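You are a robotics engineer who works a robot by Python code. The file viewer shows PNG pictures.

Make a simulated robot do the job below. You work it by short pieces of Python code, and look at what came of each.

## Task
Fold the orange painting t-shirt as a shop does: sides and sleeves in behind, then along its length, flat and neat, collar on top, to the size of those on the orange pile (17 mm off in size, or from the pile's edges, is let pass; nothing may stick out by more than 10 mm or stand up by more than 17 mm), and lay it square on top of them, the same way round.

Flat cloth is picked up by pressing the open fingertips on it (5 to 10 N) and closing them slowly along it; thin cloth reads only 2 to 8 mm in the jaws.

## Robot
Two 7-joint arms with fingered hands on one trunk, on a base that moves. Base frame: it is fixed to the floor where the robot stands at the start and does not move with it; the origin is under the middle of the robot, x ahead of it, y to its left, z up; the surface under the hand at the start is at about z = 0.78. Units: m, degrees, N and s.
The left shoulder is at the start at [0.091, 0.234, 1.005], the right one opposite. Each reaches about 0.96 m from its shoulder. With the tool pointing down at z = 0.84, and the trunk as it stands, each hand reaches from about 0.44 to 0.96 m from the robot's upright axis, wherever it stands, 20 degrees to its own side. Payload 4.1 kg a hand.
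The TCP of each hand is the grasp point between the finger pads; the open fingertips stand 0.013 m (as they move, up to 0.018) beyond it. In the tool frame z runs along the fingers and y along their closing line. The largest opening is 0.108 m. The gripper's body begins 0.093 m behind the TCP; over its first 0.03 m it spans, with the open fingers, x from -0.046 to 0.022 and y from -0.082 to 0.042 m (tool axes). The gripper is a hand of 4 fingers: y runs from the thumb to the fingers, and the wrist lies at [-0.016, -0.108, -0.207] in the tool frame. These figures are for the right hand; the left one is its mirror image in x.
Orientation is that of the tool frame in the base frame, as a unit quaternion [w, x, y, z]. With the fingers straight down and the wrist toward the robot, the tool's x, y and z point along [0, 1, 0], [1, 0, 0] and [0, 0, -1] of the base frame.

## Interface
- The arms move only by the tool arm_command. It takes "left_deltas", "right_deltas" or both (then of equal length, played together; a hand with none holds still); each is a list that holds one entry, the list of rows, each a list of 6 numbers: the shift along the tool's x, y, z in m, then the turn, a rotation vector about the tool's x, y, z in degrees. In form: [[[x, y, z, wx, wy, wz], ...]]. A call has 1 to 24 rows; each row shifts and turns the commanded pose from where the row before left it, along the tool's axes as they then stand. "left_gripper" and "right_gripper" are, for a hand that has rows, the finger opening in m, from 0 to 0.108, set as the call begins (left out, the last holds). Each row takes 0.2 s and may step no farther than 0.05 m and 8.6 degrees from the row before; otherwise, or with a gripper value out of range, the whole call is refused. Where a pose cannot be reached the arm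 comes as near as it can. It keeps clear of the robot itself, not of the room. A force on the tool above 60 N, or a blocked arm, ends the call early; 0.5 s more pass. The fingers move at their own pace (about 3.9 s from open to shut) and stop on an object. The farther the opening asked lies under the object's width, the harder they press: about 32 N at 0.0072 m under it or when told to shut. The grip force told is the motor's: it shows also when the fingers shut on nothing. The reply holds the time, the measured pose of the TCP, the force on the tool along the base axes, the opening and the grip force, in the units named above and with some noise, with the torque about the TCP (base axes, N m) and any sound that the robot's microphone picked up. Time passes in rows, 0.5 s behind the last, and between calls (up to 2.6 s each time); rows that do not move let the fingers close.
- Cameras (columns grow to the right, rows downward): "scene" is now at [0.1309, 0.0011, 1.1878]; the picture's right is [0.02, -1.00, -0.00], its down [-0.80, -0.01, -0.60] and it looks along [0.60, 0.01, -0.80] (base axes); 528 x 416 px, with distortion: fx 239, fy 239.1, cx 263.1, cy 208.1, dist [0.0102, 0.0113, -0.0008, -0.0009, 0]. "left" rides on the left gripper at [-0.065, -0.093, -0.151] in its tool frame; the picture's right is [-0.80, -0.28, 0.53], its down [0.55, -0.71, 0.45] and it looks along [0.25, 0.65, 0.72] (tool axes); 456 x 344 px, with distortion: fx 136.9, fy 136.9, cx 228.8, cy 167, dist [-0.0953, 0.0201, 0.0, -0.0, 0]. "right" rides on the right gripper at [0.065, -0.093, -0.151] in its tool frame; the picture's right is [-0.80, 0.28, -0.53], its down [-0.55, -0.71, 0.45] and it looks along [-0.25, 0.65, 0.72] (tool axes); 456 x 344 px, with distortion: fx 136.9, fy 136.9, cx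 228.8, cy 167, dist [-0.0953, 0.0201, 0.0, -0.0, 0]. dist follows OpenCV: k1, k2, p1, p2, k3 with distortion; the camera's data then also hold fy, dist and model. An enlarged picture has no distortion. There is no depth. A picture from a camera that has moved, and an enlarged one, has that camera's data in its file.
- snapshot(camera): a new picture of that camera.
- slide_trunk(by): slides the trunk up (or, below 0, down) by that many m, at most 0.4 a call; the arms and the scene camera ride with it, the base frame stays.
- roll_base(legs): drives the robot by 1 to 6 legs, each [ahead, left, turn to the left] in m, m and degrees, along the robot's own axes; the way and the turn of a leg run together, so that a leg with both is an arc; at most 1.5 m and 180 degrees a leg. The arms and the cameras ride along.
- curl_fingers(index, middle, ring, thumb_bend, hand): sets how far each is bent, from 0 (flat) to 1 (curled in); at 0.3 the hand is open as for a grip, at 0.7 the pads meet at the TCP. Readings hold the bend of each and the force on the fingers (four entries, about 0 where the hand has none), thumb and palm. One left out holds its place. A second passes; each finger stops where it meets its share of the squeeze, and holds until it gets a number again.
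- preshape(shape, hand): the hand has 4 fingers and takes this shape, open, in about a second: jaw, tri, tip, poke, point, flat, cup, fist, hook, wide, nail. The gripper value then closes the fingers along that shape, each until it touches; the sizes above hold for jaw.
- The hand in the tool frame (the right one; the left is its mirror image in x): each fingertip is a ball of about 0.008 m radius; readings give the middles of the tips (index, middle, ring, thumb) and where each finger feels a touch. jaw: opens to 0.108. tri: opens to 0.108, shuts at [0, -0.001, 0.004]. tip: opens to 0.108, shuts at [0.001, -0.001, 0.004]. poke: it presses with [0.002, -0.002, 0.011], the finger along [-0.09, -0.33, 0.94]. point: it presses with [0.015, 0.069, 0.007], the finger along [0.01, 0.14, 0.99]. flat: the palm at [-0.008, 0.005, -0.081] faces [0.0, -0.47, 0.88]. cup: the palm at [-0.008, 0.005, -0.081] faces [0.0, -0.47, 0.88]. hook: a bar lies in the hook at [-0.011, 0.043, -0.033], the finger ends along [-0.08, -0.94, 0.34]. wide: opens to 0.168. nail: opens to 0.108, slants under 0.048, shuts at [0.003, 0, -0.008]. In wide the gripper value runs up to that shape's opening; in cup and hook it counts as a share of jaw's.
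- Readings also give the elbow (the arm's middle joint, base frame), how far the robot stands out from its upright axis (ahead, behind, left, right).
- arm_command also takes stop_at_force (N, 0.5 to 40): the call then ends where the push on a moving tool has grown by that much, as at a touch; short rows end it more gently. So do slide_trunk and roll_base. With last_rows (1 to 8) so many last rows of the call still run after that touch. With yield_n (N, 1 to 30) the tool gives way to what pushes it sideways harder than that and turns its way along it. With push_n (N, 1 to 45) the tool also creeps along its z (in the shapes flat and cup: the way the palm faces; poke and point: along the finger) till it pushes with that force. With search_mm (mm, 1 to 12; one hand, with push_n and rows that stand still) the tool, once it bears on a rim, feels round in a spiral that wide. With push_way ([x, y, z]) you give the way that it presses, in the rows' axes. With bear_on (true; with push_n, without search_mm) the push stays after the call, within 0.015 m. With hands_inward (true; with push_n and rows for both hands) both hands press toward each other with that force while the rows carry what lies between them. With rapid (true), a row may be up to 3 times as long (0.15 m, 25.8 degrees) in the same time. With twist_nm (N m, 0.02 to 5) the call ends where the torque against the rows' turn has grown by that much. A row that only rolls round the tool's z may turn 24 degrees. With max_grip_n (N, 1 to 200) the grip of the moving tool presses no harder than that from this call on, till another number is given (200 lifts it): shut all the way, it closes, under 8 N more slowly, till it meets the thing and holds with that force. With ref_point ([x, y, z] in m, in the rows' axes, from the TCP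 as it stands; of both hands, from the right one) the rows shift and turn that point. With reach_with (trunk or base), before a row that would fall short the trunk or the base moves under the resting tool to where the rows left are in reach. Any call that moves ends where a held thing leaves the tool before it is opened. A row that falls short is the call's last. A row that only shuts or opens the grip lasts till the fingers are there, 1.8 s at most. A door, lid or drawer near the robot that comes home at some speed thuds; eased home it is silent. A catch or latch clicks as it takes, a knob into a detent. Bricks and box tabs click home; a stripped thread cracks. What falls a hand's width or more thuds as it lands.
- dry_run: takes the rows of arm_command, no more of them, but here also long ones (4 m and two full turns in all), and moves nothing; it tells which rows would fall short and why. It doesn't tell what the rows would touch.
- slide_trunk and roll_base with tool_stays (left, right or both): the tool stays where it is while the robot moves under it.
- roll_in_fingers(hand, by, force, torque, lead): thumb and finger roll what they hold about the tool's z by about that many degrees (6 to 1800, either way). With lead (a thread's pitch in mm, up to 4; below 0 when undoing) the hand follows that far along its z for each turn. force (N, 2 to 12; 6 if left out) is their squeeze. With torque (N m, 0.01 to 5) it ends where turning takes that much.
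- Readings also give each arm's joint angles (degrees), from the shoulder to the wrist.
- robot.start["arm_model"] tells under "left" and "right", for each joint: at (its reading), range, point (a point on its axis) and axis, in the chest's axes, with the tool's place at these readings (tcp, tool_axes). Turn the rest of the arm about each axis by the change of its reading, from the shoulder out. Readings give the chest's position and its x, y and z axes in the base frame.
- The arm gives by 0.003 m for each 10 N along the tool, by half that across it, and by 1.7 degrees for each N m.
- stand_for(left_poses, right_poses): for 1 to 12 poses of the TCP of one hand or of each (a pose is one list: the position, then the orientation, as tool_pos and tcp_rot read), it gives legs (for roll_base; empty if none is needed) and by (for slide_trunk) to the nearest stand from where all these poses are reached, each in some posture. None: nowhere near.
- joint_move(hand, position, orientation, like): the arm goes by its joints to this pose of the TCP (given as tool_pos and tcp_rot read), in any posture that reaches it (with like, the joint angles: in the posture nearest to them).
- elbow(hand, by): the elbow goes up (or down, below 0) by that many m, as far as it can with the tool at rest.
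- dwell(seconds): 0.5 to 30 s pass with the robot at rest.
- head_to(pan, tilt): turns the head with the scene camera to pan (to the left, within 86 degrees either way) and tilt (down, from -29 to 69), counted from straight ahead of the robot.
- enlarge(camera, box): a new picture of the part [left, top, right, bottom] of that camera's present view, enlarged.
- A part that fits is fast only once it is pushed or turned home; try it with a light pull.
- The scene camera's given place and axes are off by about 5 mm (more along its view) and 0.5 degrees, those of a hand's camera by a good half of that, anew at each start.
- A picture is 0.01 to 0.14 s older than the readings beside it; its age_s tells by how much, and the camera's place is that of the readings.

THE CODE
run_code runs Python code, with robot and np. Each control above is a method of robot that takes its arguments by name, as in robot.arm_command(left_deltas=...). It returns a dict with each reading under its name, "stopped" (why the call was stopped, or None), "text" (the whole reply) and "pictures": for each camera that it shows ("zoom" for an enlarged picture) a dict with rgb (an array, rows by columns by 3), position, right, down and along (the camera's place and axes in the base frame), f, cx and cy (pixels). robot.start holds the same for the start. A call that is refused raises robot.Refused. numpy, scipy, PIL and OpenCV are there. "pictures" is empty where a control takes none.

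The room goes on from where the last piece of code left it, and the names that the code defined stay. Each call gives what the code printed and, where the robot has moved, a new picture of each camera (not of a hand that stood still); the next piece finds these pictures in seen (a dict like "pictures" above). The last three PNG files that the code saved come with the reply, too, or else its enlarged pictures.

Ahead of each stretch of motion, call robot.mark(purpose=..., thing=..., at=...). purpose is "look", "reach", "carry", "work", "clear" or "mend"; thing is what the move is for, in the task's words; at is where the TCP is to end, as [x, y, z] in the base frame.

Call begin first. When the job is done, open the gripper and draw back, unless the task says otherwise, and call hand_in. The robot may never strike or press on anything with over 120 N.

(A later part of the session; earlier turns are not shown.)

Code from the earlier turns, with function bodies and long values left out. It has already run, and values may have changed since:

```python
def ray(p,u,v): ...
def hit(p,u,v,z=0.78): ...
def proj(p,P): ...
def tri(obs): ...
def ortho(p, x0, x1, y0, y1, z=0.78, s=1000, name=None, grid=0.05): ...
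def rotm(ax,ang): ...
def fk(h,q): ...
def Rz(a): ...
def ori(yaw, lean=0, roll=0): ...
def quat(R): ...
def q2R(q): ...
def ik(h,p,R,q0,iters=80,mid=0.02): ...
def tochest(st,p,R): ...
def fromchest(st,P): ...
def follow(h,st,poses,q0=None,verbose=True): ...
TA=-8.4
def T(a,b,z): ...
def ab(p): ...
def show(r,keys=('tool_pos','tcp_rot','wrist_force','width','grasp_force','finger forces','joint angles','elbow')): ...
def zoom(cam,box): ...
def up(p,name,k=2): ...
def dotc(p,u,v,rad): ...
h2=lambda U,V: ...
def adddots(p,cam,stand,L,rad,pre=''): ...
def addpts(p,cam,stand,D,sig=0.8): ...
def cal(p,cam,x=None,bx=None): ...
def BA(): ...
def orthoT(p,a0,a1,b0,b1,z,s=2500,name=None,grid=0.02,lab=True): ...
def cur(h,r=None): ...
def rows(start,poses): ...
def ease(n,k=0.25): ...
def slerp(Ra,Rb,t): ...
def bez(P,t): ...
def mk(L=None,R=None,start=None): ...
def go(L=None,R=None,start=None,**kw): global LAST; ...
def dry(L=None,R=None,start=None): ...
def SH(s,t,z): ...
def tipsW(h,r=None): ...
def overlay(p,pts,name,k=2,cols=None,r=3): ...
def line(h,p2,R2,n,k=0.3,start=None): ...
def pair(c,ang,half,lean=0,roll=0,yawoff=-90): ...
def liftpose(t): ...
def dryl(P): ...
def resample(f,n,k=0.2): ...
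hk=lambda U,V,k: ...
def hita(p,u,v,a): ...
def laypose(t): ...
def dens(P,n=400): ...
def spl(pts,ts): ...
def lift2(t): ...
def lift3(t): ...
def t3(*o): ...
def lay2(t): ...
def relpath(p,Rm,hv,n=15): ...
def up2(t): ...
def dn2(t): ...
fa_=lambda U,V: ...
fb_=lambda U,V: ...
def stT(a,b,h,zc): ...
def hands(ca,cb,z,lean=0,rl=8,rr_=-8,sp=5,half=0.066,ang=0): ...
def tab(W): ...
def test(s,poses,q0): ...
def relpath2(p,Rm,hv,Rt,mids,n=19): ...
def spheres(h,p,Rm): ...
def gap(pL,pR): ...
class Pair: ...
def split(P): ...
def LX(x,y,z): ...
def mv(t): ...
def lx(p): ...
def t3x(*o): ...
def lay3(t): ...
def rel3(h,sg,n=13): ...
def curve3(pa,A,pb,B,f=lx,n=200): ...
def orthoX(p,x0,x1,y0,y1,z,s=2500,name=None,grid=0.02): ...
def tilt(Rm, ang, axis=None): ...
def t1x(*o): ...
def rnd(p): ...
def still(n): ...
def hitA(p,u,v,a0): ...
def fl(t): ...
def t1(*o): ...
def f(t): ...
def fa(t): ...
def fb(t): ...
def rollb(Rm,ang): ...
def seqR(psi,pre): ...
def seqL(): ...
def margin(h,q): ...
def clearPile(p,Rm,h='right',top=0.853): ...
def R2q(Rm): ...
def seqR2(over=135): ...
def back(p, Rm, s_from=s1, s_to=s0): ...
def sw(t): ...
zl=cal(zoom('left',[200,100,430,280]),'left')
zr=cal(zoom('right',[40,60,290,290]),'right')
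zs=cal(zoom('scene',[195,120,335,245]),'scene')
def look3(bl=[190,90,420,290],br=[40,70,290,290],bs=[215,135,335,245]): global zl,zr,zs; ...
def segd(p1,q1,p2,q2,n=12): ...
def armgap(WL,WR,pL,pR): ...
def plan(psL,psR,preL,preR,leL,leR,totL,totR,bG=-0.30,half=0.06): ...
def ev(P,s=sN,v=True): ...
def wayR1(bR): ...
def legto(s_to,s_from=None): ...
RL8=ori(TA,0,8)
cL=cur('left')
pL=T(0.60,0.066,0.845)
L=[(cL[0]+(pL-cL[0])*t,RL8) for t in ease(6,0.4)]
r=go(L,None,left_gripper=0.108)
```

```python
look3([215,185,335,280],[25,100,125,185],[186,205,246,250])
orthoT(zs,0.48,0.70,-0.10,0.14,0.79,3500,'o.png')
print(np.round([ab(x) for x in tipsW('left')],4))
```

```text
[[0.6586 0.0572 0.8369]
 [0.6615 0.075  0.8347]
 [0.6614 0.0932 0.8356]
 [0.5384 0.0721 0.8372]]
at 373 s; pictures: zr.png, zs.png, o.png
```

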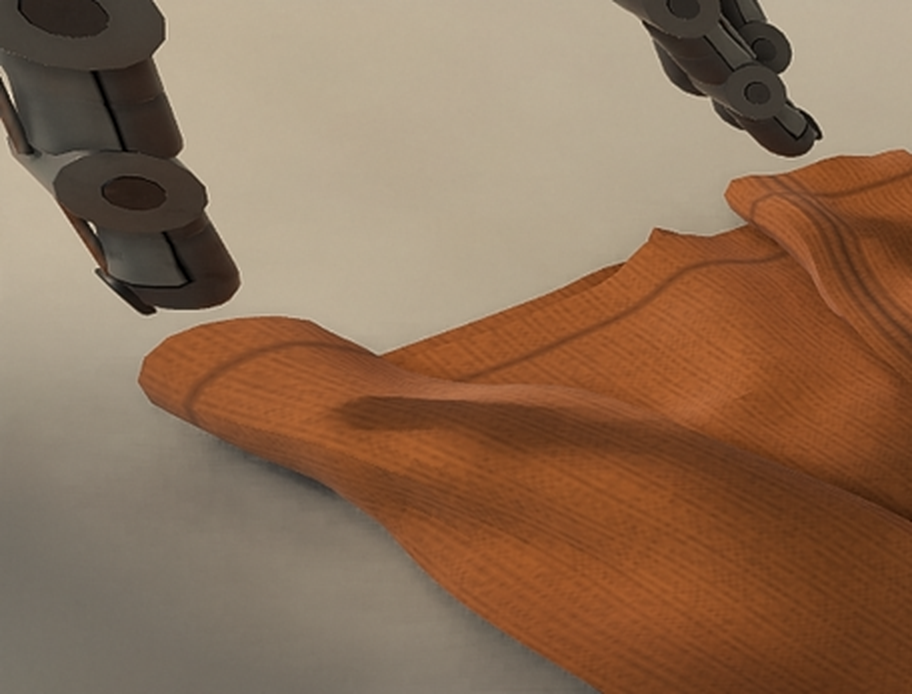

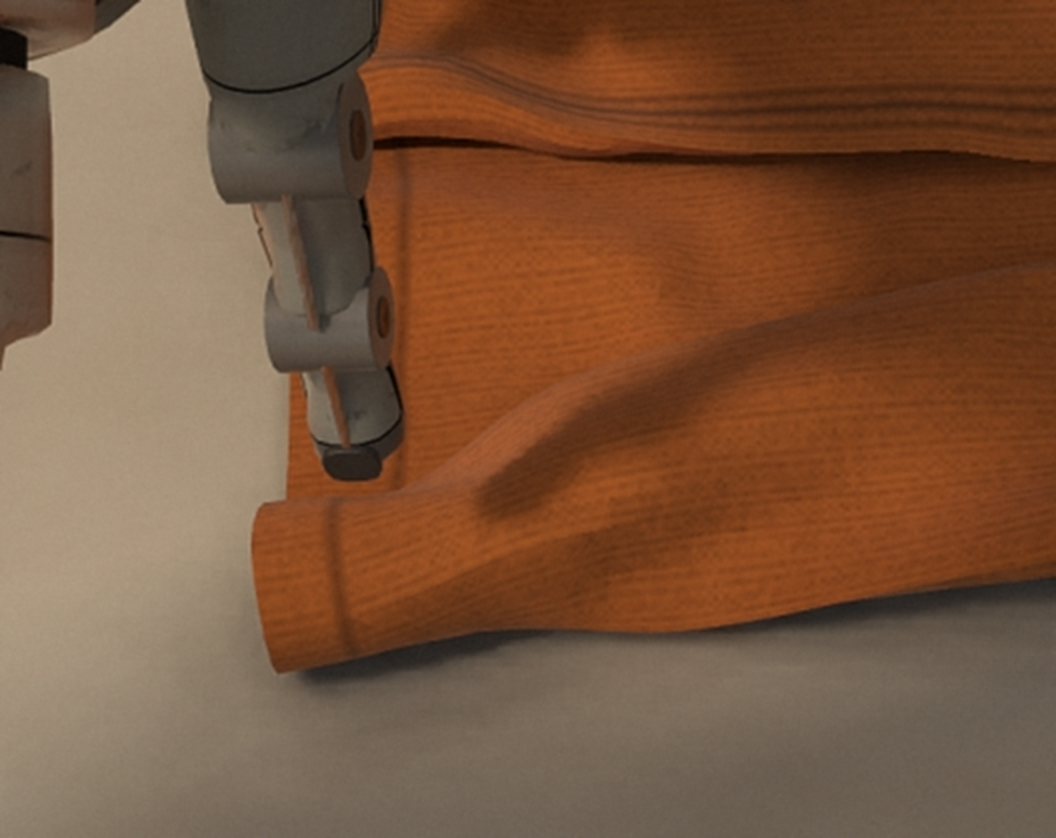

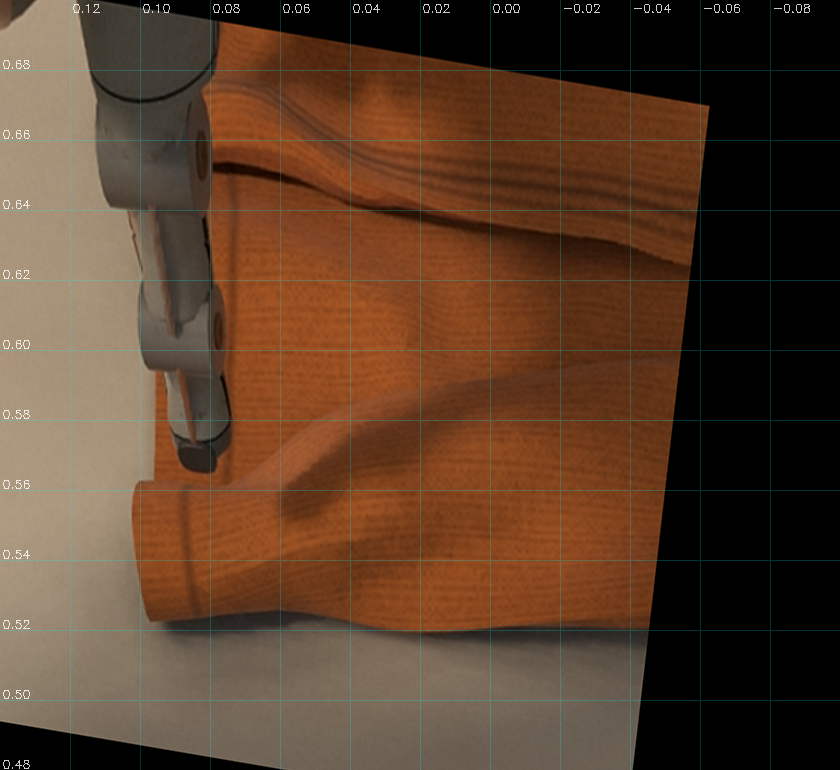

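```python
look3([205,140,325,275],[25,95,135,190],[190,195,250,250])
```

```text
at 373 s; pictures: zl.png, zr.png, zs.png
```

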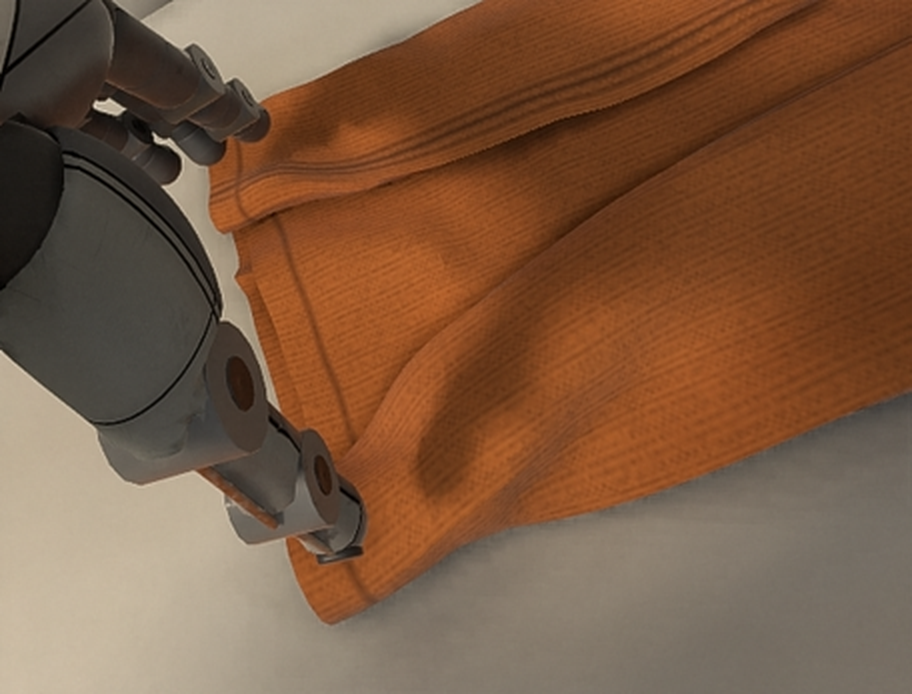

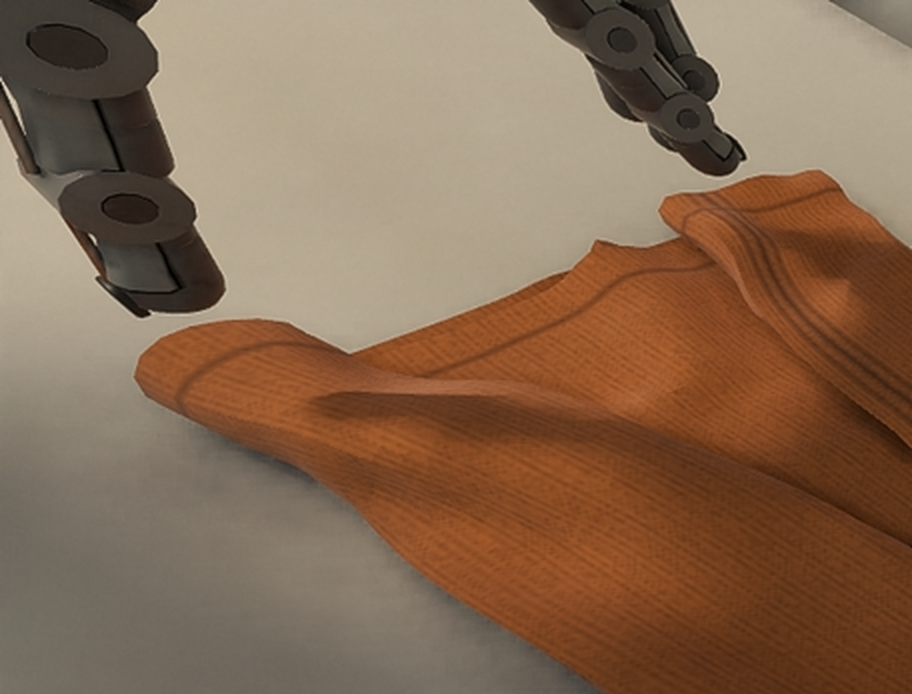

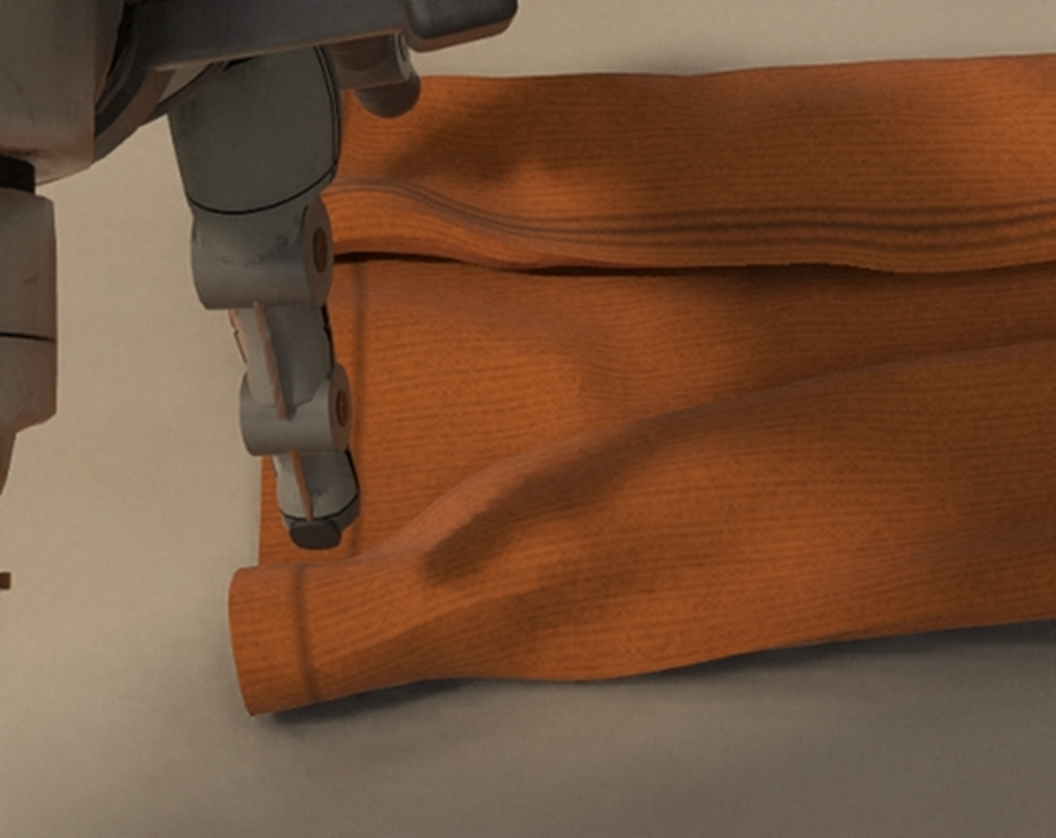

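```python
print('near corner',t3((zl,330,624),(zr,140,385),(zs,252,714)))
print('arch top',t3((zr,250,320),(zs,236,572)))
print('A edge',t3((zl,222,232),(zr,661,212)))
print('A hump',t3((zl,375,125),(zr,845,280),(zs,545,160)))
print('back peak',t3((zl,236,277),(zr,596,240)))
for z in(0.785,0.795,0.805): print(z,'far corner',ab(hit(zr,*h2(825,172),z)).round(3),ab(hit(zs,*h2(430,76),z)).round(3),ab(hit(zl,*h2(270,97),z)).round(3),'B edge',ab(hit(zr,*h2(352,352),z)).round(3),ab(hit(zl,*h2(352,445),z)).round(3),ab(hit(zl,*h2(430,340),z)).round(3))
```

```text
near corner (array([0.5236, 0.0972, 0.7941]), array([1.2, 4.4, 3.4]))
arch top (array([0.552 , 0.0987, 0.8033]), array([1.2, 1.2]))
A edge (array([0.6558, 0.0947, 0.7952]), array([3.4, 3.4]))
A hump (array([0.6663, 0.0243, 0.7995]), array([6.7, 5.5, 3.4]))
back peak (array([0.6336, 0.0943, 0.7945]), array([2.3, 2.3]))
0.785 far corner [0.727 0.101 0.785] [0.716 0.056 0.785] [0.713 0.056 0.785] B edge [0.565 0.098 0.785] [0.563 0.076 0.785] [0.582 0.039 0.785]
0.795 far corner [0.718 0.088 0.795] [0.705 0.055 0.795] [0.703 0.055 0.795] B edge [0.562 0.085 0.795] [0.561 0.074 0.795] [0.579 0.039 0.795]
0.805 far corner [0.71  0.076 0.805] [0.695 0.053 0.805] [0.694 0.053 0.805] B edge [0.559 0.073 0.805] [0.558 0.071 0.805] [0.575 0.038 0.805]
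at 373 s; pictures: none, as the robot has not moved
```

```python
pL=T(0.6135,0.066,0.8005)
robot.mark(purpose='mend',thing='orange painting t-shirt, draw the flaps back in at the hem',at=rnd(pL))
cL=cur('left')
L=[(bez([cL[0],T(0.6135,0.066,0.83),pL],t),RL8) for t in ease(6,0.4)]
r=go(L,None)
print(np.round([ab(x) for x in tipsW('left')],4))
r=go(line('left',T(0.610,0.066,0.8015),RL8,10,0.2),None,left_gripper=0.056)
print(np.round([ab(x) for x in tipsW('left')],4))
look3([195,130,325,285],[25,95,135,190],[190,195,250,250])
```

```text
t 374.9 stopped None base [-0.0892, 0.0158, -18.4] chest [-0.0837, 0.0121, 1.2097]
left {'tool_pos': [0.6163, -0.0239, 0.8004], 'tcp_rot': [0.044, 0.755, 0.653, -0.054], 'wrist_force': [-1.3, 0.3, 1.0], 'width': 0.1044, 'grasp_force': 0.0, 'finger forces': [0.1, 0.0, 0.0, 0.0, 0.0, 0.1], 'joint angles': [57.4, 51.9, -85.0, 103.2, 25.6, -57.9, 100.3], 'elbow': [0.411, 0.346, 1.108]}
right {'tool_pos': [0.5449, -0.3488, 0.9128], 'tcp_rot': [-0.074, 0.7, 0.701, 0.111], 'wrist_force': [-2.3, -0.8, -0.1], 'width': 0.0531, 'grasp_force': 0.0, 'finger forces': [0.1, 0.1, 0.0, 0.1, 0.0, 0.0], 'joint angles': [51.5, 50.1, -55.1, 102.1, 52.3, -52.4, 49.0], 'elbow': [0.106, -0.548, 1.087]}
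  >> left joints allow a turn about the tool's z of: [150.0, -110.0]
left off mm [-0.3  0.4 -0.1] deg [0.1 0.2 0.1]
[[0.6721 0.0576 0.7972]
 [0.6749 0.0754 0.795 ]
 [0.6749 0.0936 0.7958]
 [0.5519 0.0724 0.7978]]
t 376.8 stopped stopped in row 2 (left hand): the held thing left the tool; the commanded pose is now the measured one base [-0.0892, 0.0158, -18.4] chest [-0.0837, 0.0121, 1.2097]
left {'tool_pos': [0.6162, -0.024, 0.8006], 'tcp_rot': [0.045, 0.755, 0.653, -0.053], 'wrist_force': [-1.3, 0.2, 0.9], 'width': 0.0539, 'grasp_force': 0.1, 'finger forces': [0.1, 0.1, 0.0, 0.0, 0.0, 0.0], 'joint angles': [57.4, 51.9, -85.0, 103.2, 25.5, -57.9, 100.3], 'elbow': [0.41, 0.346, 1.108]}
right {'tool_pos': [0.5449, -0.3488, 0.9127], 'tcp_rot': [-0.074, 0.7, 0.701, 0.111], 'wrist_force': [-2.0, -0.4, -0.1], 'width': 0.0531, 'grasp_force': 0.1, 'finger forces': [0.1, 0.0, 0.0, 0.0, 0.0, 0.1], 'joint angles': [51.5, 50.1, -55.1, 102.1, 52.3, -52.4, 49.0], 'elbow': [0.106, -0.548, 1.087]}
  >> left joints allow a turn about the tool's z of: [150.0, -110.0]
  >> stopped in row 2 (left hand): the held thing left the tool; the commanded pose is now the measured one
left off mm [ 3.1 -0.2 -0.9] deg [0.  0.1 0.1]
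[[0.6486 0.0561 0.7981]
 [0.6485 0.0759 0.795 ]
 [0.6486 0.0926 0.7974]
 [0.5785 0.0684 0.797 ]]
at 377 s; pictures: scene, left, zl.png, zr.png, zs.png
```

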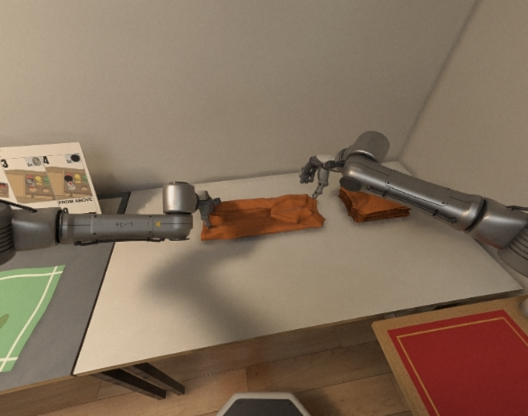

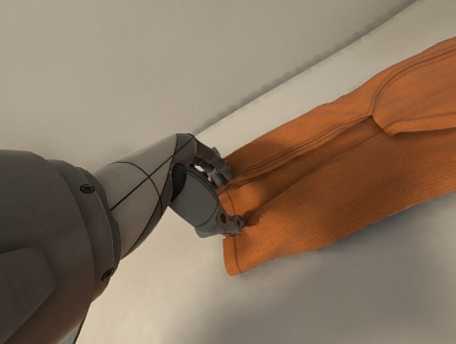

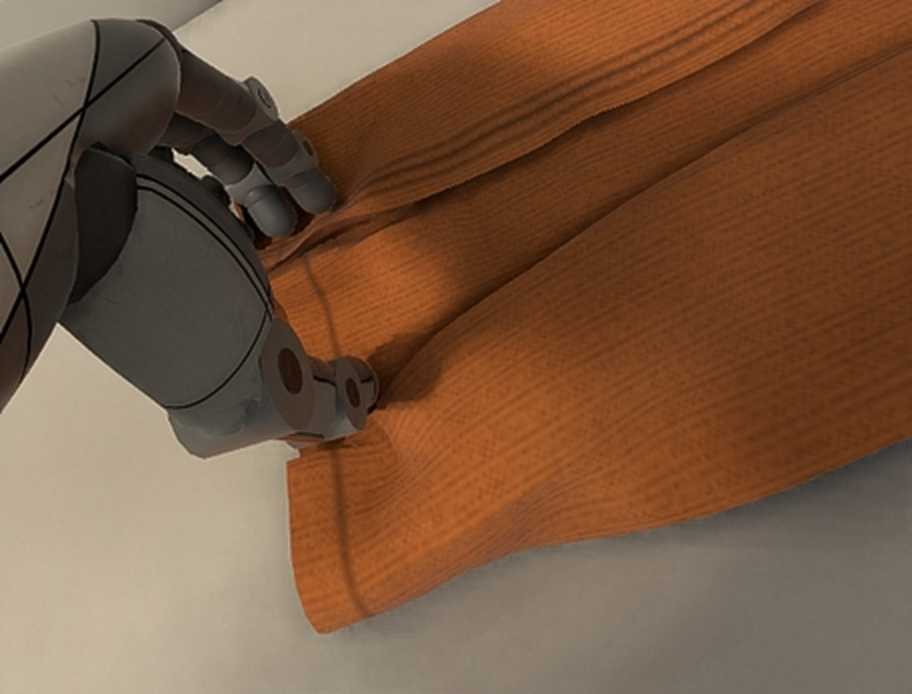

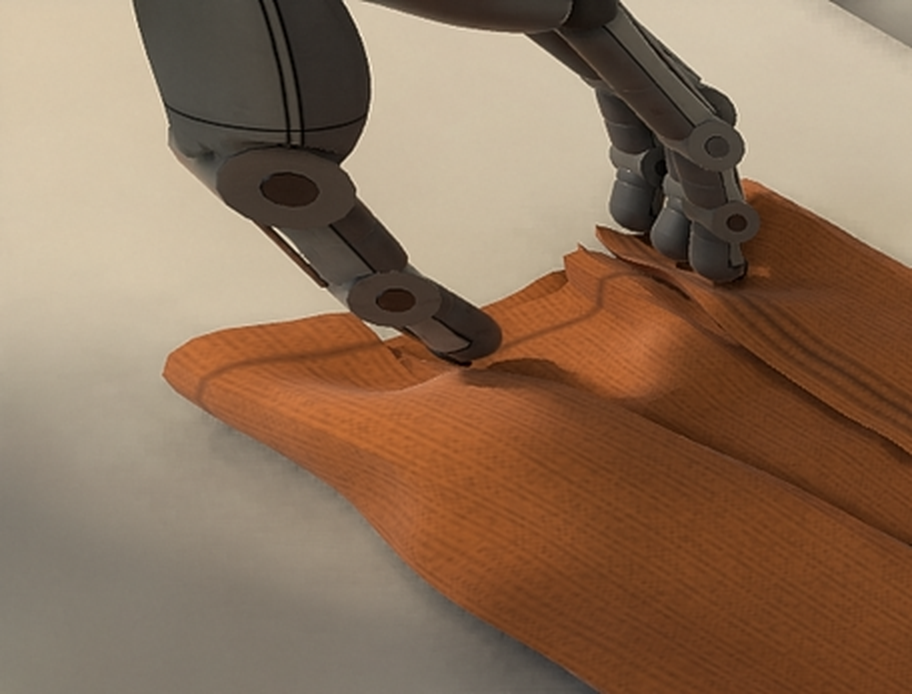

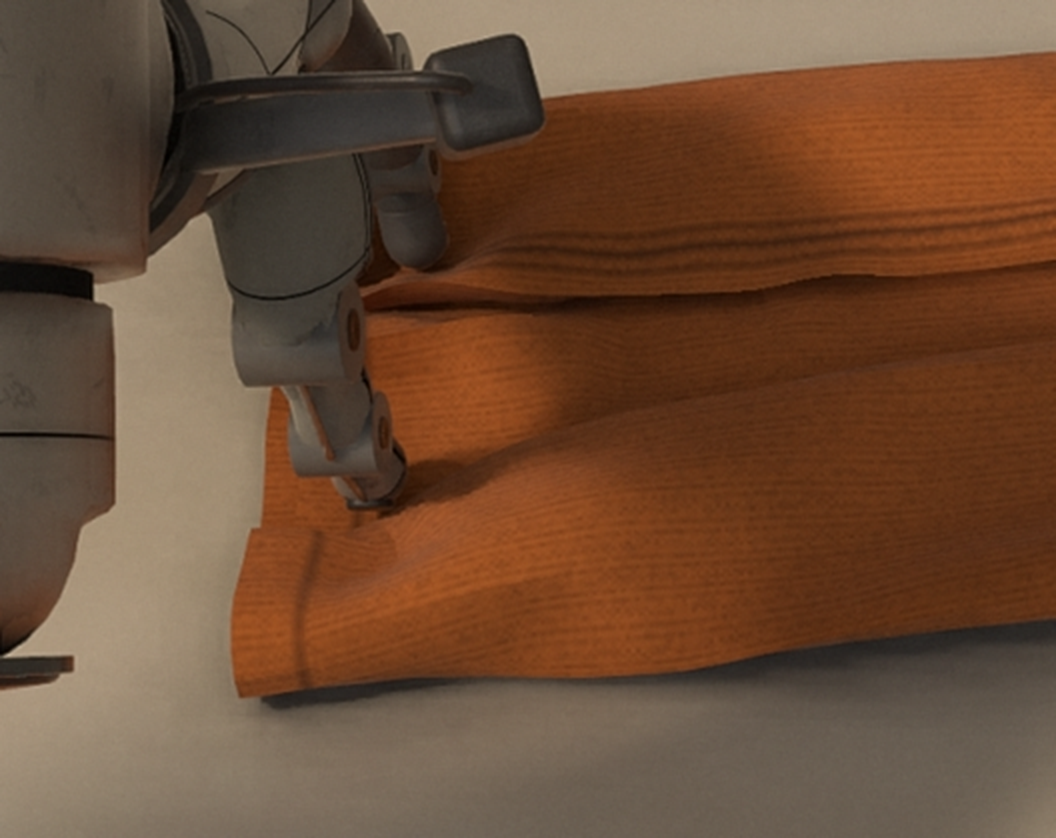

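```python
RD=ori(TA,8,8)
def hop(h,p2,R2,lift,n,k=0.3,start=None):
    p,Rm=cur(h) if start is None else start
    zt=max(p[2],p2[2])+lift*4/3
    return [(bez([p,np.r_[p[:2],zt],np.r_[p2[:2],zt],p2],t),slerp(Rm,R2,min(1,max(0,(t-0.1)/0.75)))) for t in ease(n,k)]
pL=T(0.524,0.068,0.799)
robot.mark(purpose='mend',thing='orange painting t-shirt, press the near crease at the hem',at=rnd(pL))
H=hop('left',pL,RD,0.045,14)
r=go(H[:4],None)
r=go(H[4:],None,left_gripper=0.014)
print(np.round([ab(x) for x in tipsW('left')],4))
r=robot.arm_command(left_deltas=still(5),push_n=14);LAST=r;show(r)
print(np.round([ab(x) for x in tipsW('left')],4))
look3([195,80,345,250],[25,95,135,190],[190,195,250,250])
```

```text
t 378.2 stopped None base [-0.0892, 0.0158, -18.4] chest [-0.0836, 0.012, 1.2097]
left {'tool_pos': [0.6072, -0.0224, 0.8285], 'tcp_rot': [0.039, 0.754, 0.654, -0.057], 'wrist_force': [0.8, 0.0, -0.5], 'width': 0.0551, 'grasp_force': 0.0, 'finger forces': [0.0, 0.1, 0.0, 0.0, 0.1, 0.1], 'joint angles': [59.1, 54.1, -83.9, 107.8, 28.7, -60.9, 99.6], 'elbow': [0.412, 0.354, 1.124]}
right {'tool_pos': [0.545, -0.3489, 0.9126], 'tcp_rot': [-0.074, 0.7, 0.701, 0.111], 'wrist_force': [-2.1, 0.0, -0.3], 'width': 0.0531, 'grasp_force': 0.1, 'finger forces': [0.1, 0.1, 0.0, 0.0, 0.0, 0.0], 'joint angles': [51.5, 50.1, -55.1, 102.0, 52.4, -52.4, 49.0], 'elbow': [0.106, -0.548, 1.087]}
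  >> left joints allow a turn about the tool's z of: [360.0, -110.0]
left off mm [-0.3  0.2 -0.3] deg [ 0.1 -0.2  0.1]
t 380.6 stopped None base [-0.0892, 0.0158, -18.4] chest [-0.084, 0.0122, 1.2102]
left {'tool_pos': [0.5286, -0.0099, 0.8001], 'tcp_rot': [-0.005, 0.749, 0.655, -0.101], 'wrist_force': [-0.2, -0.2, 3.0], 'width': 0.0139, 'grasp_force': 0.0, 'finger forces': [0.1, 0.0, 0.0, 0.0, 0.0, 0.1], 'joint angles': [56.2, 55.8, -86.3, 116.7, 29.8, -64.2, 103.8], 'elbow': [0.402, 0.371, 1.115]}
right {'tool_pos': [0.5449, -0.3488, 0.913], 'tcp_rot': [-0.074, 0.7, 0.701, 0.111], 'wrist_force': [-3.0, -1.0, -0.2], 'width': 0.0531, 'grasp_force': 0.2, 'finger forces': [0.0, 0.0, 0.1, 0.0, 0.1, 0.1], 'joint angles': [51.4, 50.0, -55.2, 102.0, 52.3, -52.4, 49.0], 'elbow': [0.106, -0.548, 1.087]}
  >> left joints allow a turn about the tool's z of: [360.0, -90.0]
left off mm [ 0.3 -0.6  1.1] deg [-0.4  0.1  0.2]
[[0.5389 0.0579 0.7955]
 [0.5379 0.0765 0.7938]
 [0.5398 0.0944 0.7938]
 [0.5081 0.0671 0.7986]]
t 382.1 stopped None base [-0.0892, 0.0158, -18.4] chest [-0.0853, 0.0123, 1.2103]
left {'tool_pos': [0.5293, -0.0112, 0.7968], 'tcp_rot': [-0.005, 0.75, 0.655, -0.097], 'wrist_force': [0.2, 2.6, 14.3], 'width': 0.013, 'grasp_force': 0.1, 'finger forces': [0.1, 0.0, 0.0, 0.0, 0.0, 0.0], 'joint angles': [55.9, 55.3, -86.3, 115.9, 29.3, -64.3, 103.6], 'elbow': [0.402, 0.369, 1.112]}
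right {'tool_pos': [0.5443, -0.3488, 0.913], 'tcp_rot': [-0.073, 0.7, 0.701, 0.111], 'wrist_force': [-2.2, -1.3, -0.6], 'width': 0.0531, 'grasp_force': 0.1, 'finger forces': [0.0, 0.0, 0.1, 0.0, 0.1, 0.0], 'joint angles': [51.5, 50.0, -55.2, 101.8, 52.4, -52.3, 48.9], 'elbow': [0.106, -0.547, 1.087]}
  >> left joints allow a turn about the tool's z of: [360.0, -90.0]
[[0.5392 0.0571 0.792 ]
 [0.537  0.0759 0.7903]
 [0.5389 0.0944 0.7912]
 [0.509  0.066  0.7952]]
at 382 s; pictures: scene, left, zl.png, zr.png, zs.png
```

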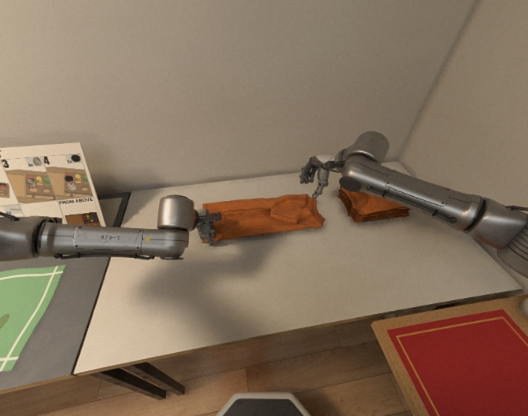

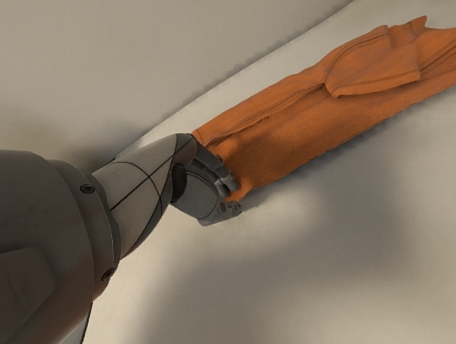

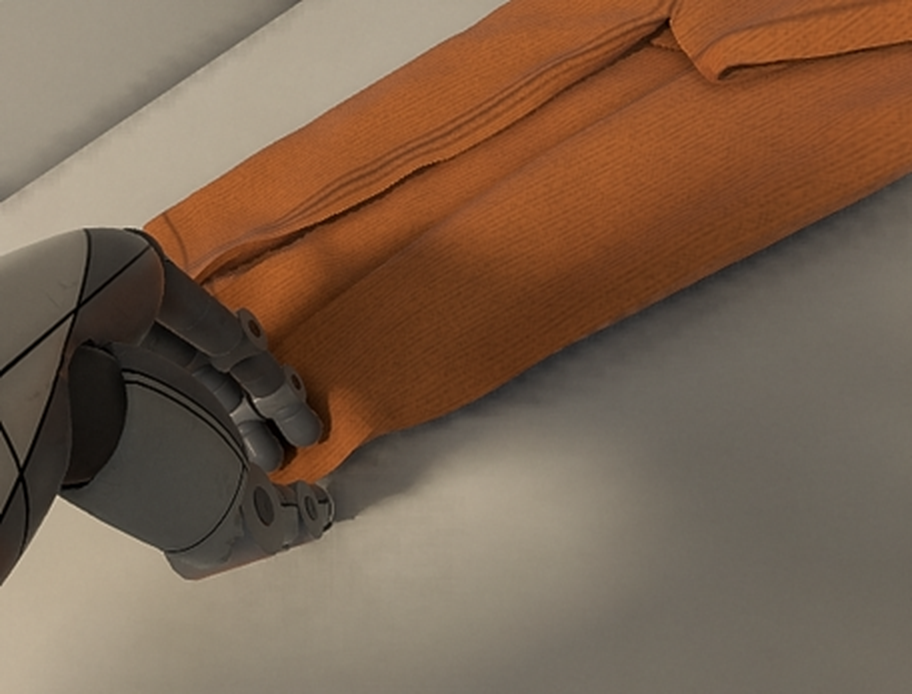

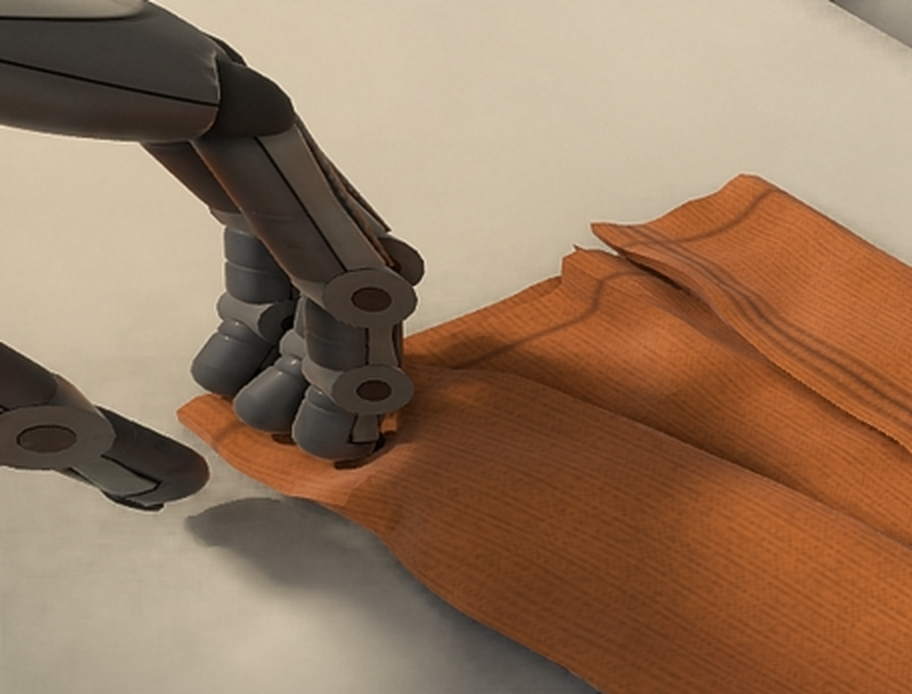

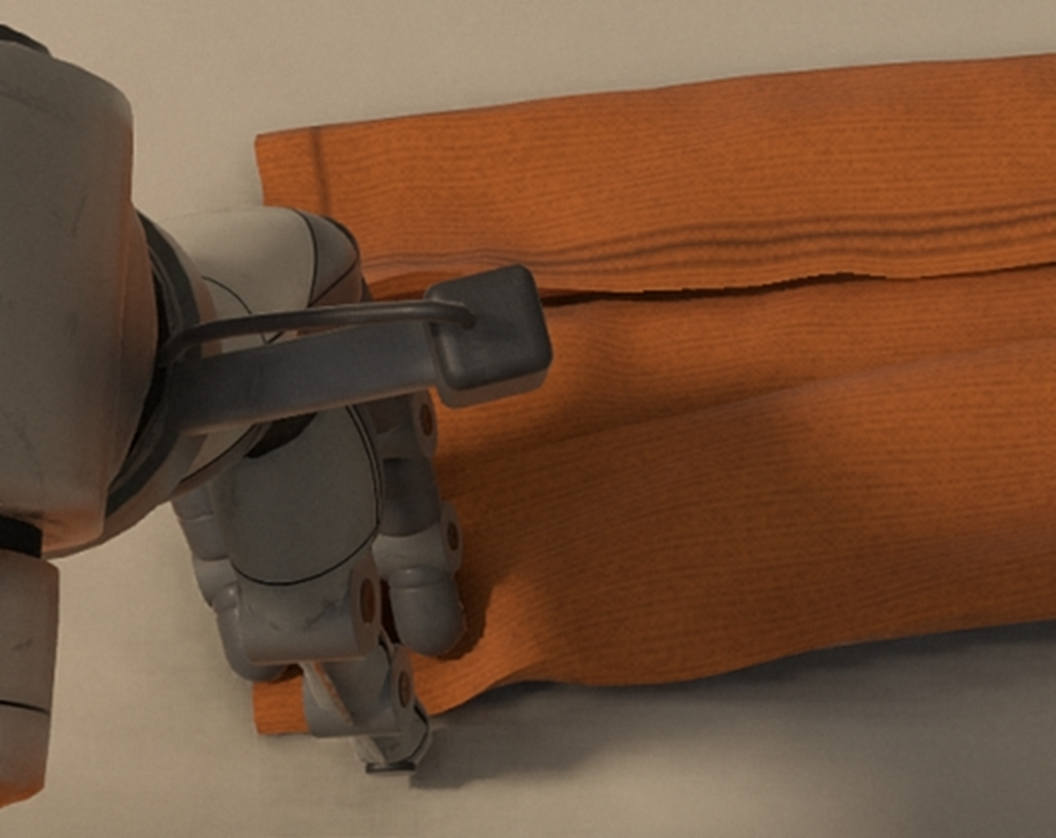

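```python
print('far corner',t3((zl,143,226),(zr,745,174),(zs,256,135)))
pL=T(0.664,0.066,0.7995)
robot.mark(purpose='mend',thing='orange painting t-shirt, press the far crease at the hem',at=rnd(pL))
r=go(hop('left',pL+[0,0,0.004],RD,0.045,14),None)
r=robot.arm_command(left_deltas=still(5),push_n=14);LAST=r;show(r)
print(np.round([ab(x) for x in tipsW('left')],4))
look3([195,140,345,310],[25,95,135,190],[190,195,250,250])
```

```text
far corner (array([0.6913, 0.0973, 0.7962]), array([2.3, 2.7, 0.5]))
t 385.4 stopped None base [-0.0892, 0.0158, -18.4] chest [-0.0838, 0.012, 1.2097]
left {'tool_pos': [0.6648, -0.0322, 0.7985], 'tcp_rot': [-0.009, 0.75, 0.653, -0.102], 'wrist_force': [-0.2, 0.9, 4.4], 'width': 0.0139, 'grasp_force': 0.0, 'finger forces': [0.1, 0.0, 0.0, 0.1, 0.1, 0.0], 'joint angles': [63.4, 47.8, -85.1, 89.8, 45.9, -52.0, 86.4], 'elbow': [0.429, 0.308, 1.126]}
right {'tool_pos': [0.5447, -0.3489, 0.9128], 'tcp_rot': [-0.074, 0.7, 0.701, 0.111], 'wrist_force': [-1.3, -0.6, -0.6], 'width': 0.0531, 'grasp_force': 0.1, 'finger forces': [0.1, 0.0, 0.1, 0.0, 0.0, 0.1], 'joint angles': [51.5, 50.1, -55.1, 102.1, 52.3, -52.4, 49.0], 'elbow': [0.106, -0.548, 1.087]}
  >> left joints allow a turn about the tool's z of: [40.0, -100.0]
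left off mm [-1.7 -0.5 -5. ] deg [-0.1  0.5 -0.1]
t 387.0 stopped None base [-0.0892, 0.0158, -18.4] chest [-0.085, 0.0121, 1.2097]
left {'tool_pos': [0.6654, -0.0327, 0.7965], 'tcp_rot': [-0.007, 0.75, 0.654, -0.098], 'wrist_force': [1.6, 0.5, 10.9], 'width': 0.0168, 'grasp_force': 9.5, 'finger forces': [0.1, 0.0, 0.1, 0.0, 0.0, 0.0], 'joint angles': [63.1, 47.5, -85.1, 89.3, 45.0, -52.0, 86.6], 'elbow': [0.428, 0.306, 1.123]}
right {'tool_pos': [0.5443, -0.3489, 0.9129], 'tcp_rot': [-0.073, 0.7, 0.701, 0.111], 'wrist_force': [-1.9, -0.5, -1.1], 'width': 0.0531, 'grasp_force': 0.0, 'finger forces': [0.0, 0.0, 0.1, 0.0, 0.1, 0.0], 'joint angles': [51.5, 50.0, -55.2, 101.9, 52.4, -52.4, 48.9], 'elbow': [0.106, -0.547, 1.086]}
  >> left joints allow a turn about the tool's z of: [40.0, -100.0]
[[0.675  0.0546 0.7915]
 [0.6751 0.0732 0.7905]
 [0.6755 0.0928 0.7908]
 [0.6485 0.0646 0.7961]]
at 387 s; pictures: scene, left, zl.png, zr.png, zs.png
```

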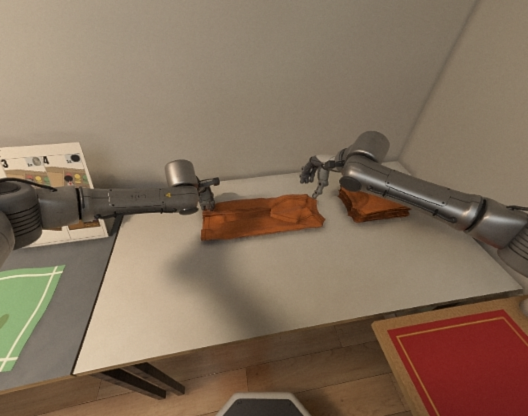

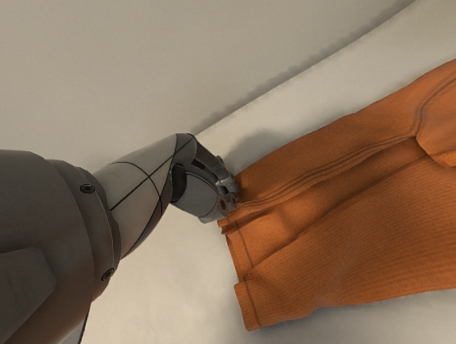

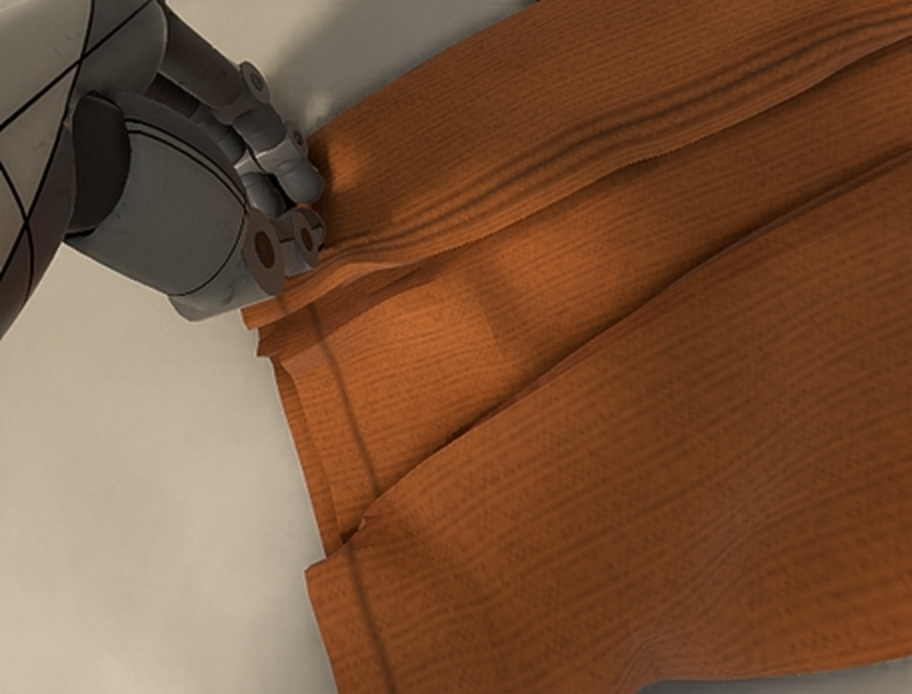

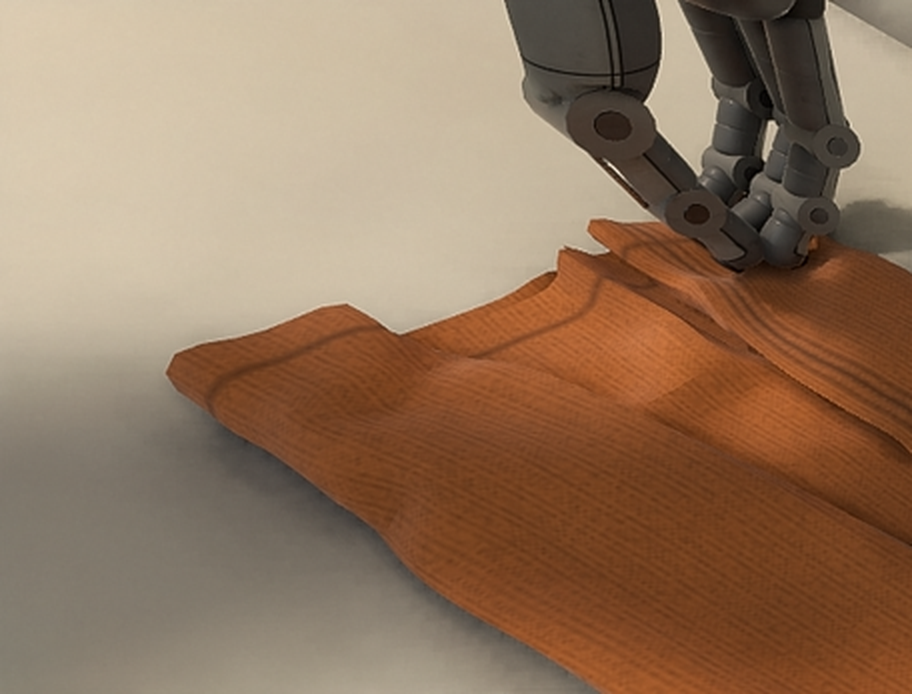

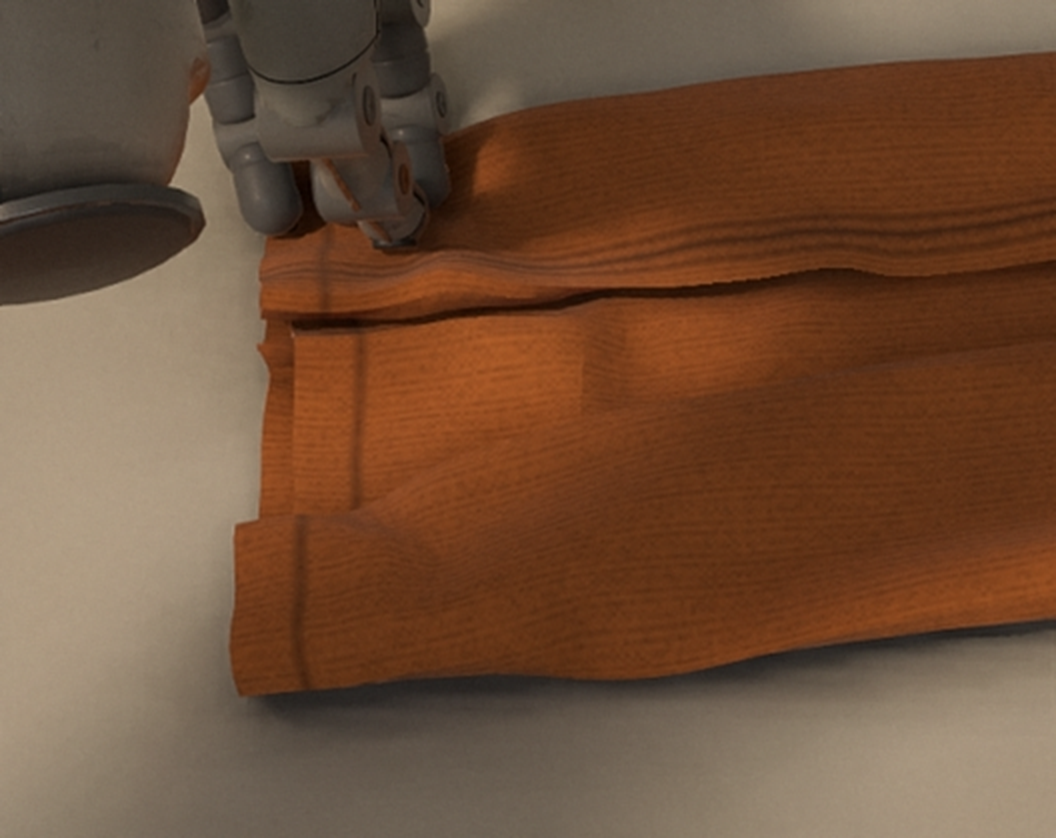

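```python
look3([225,255,305,335],[38,125,100,175],[196,218,224,244])
```

```text
at 387 s; pictures: zl.png, zr.png, zs.png
```

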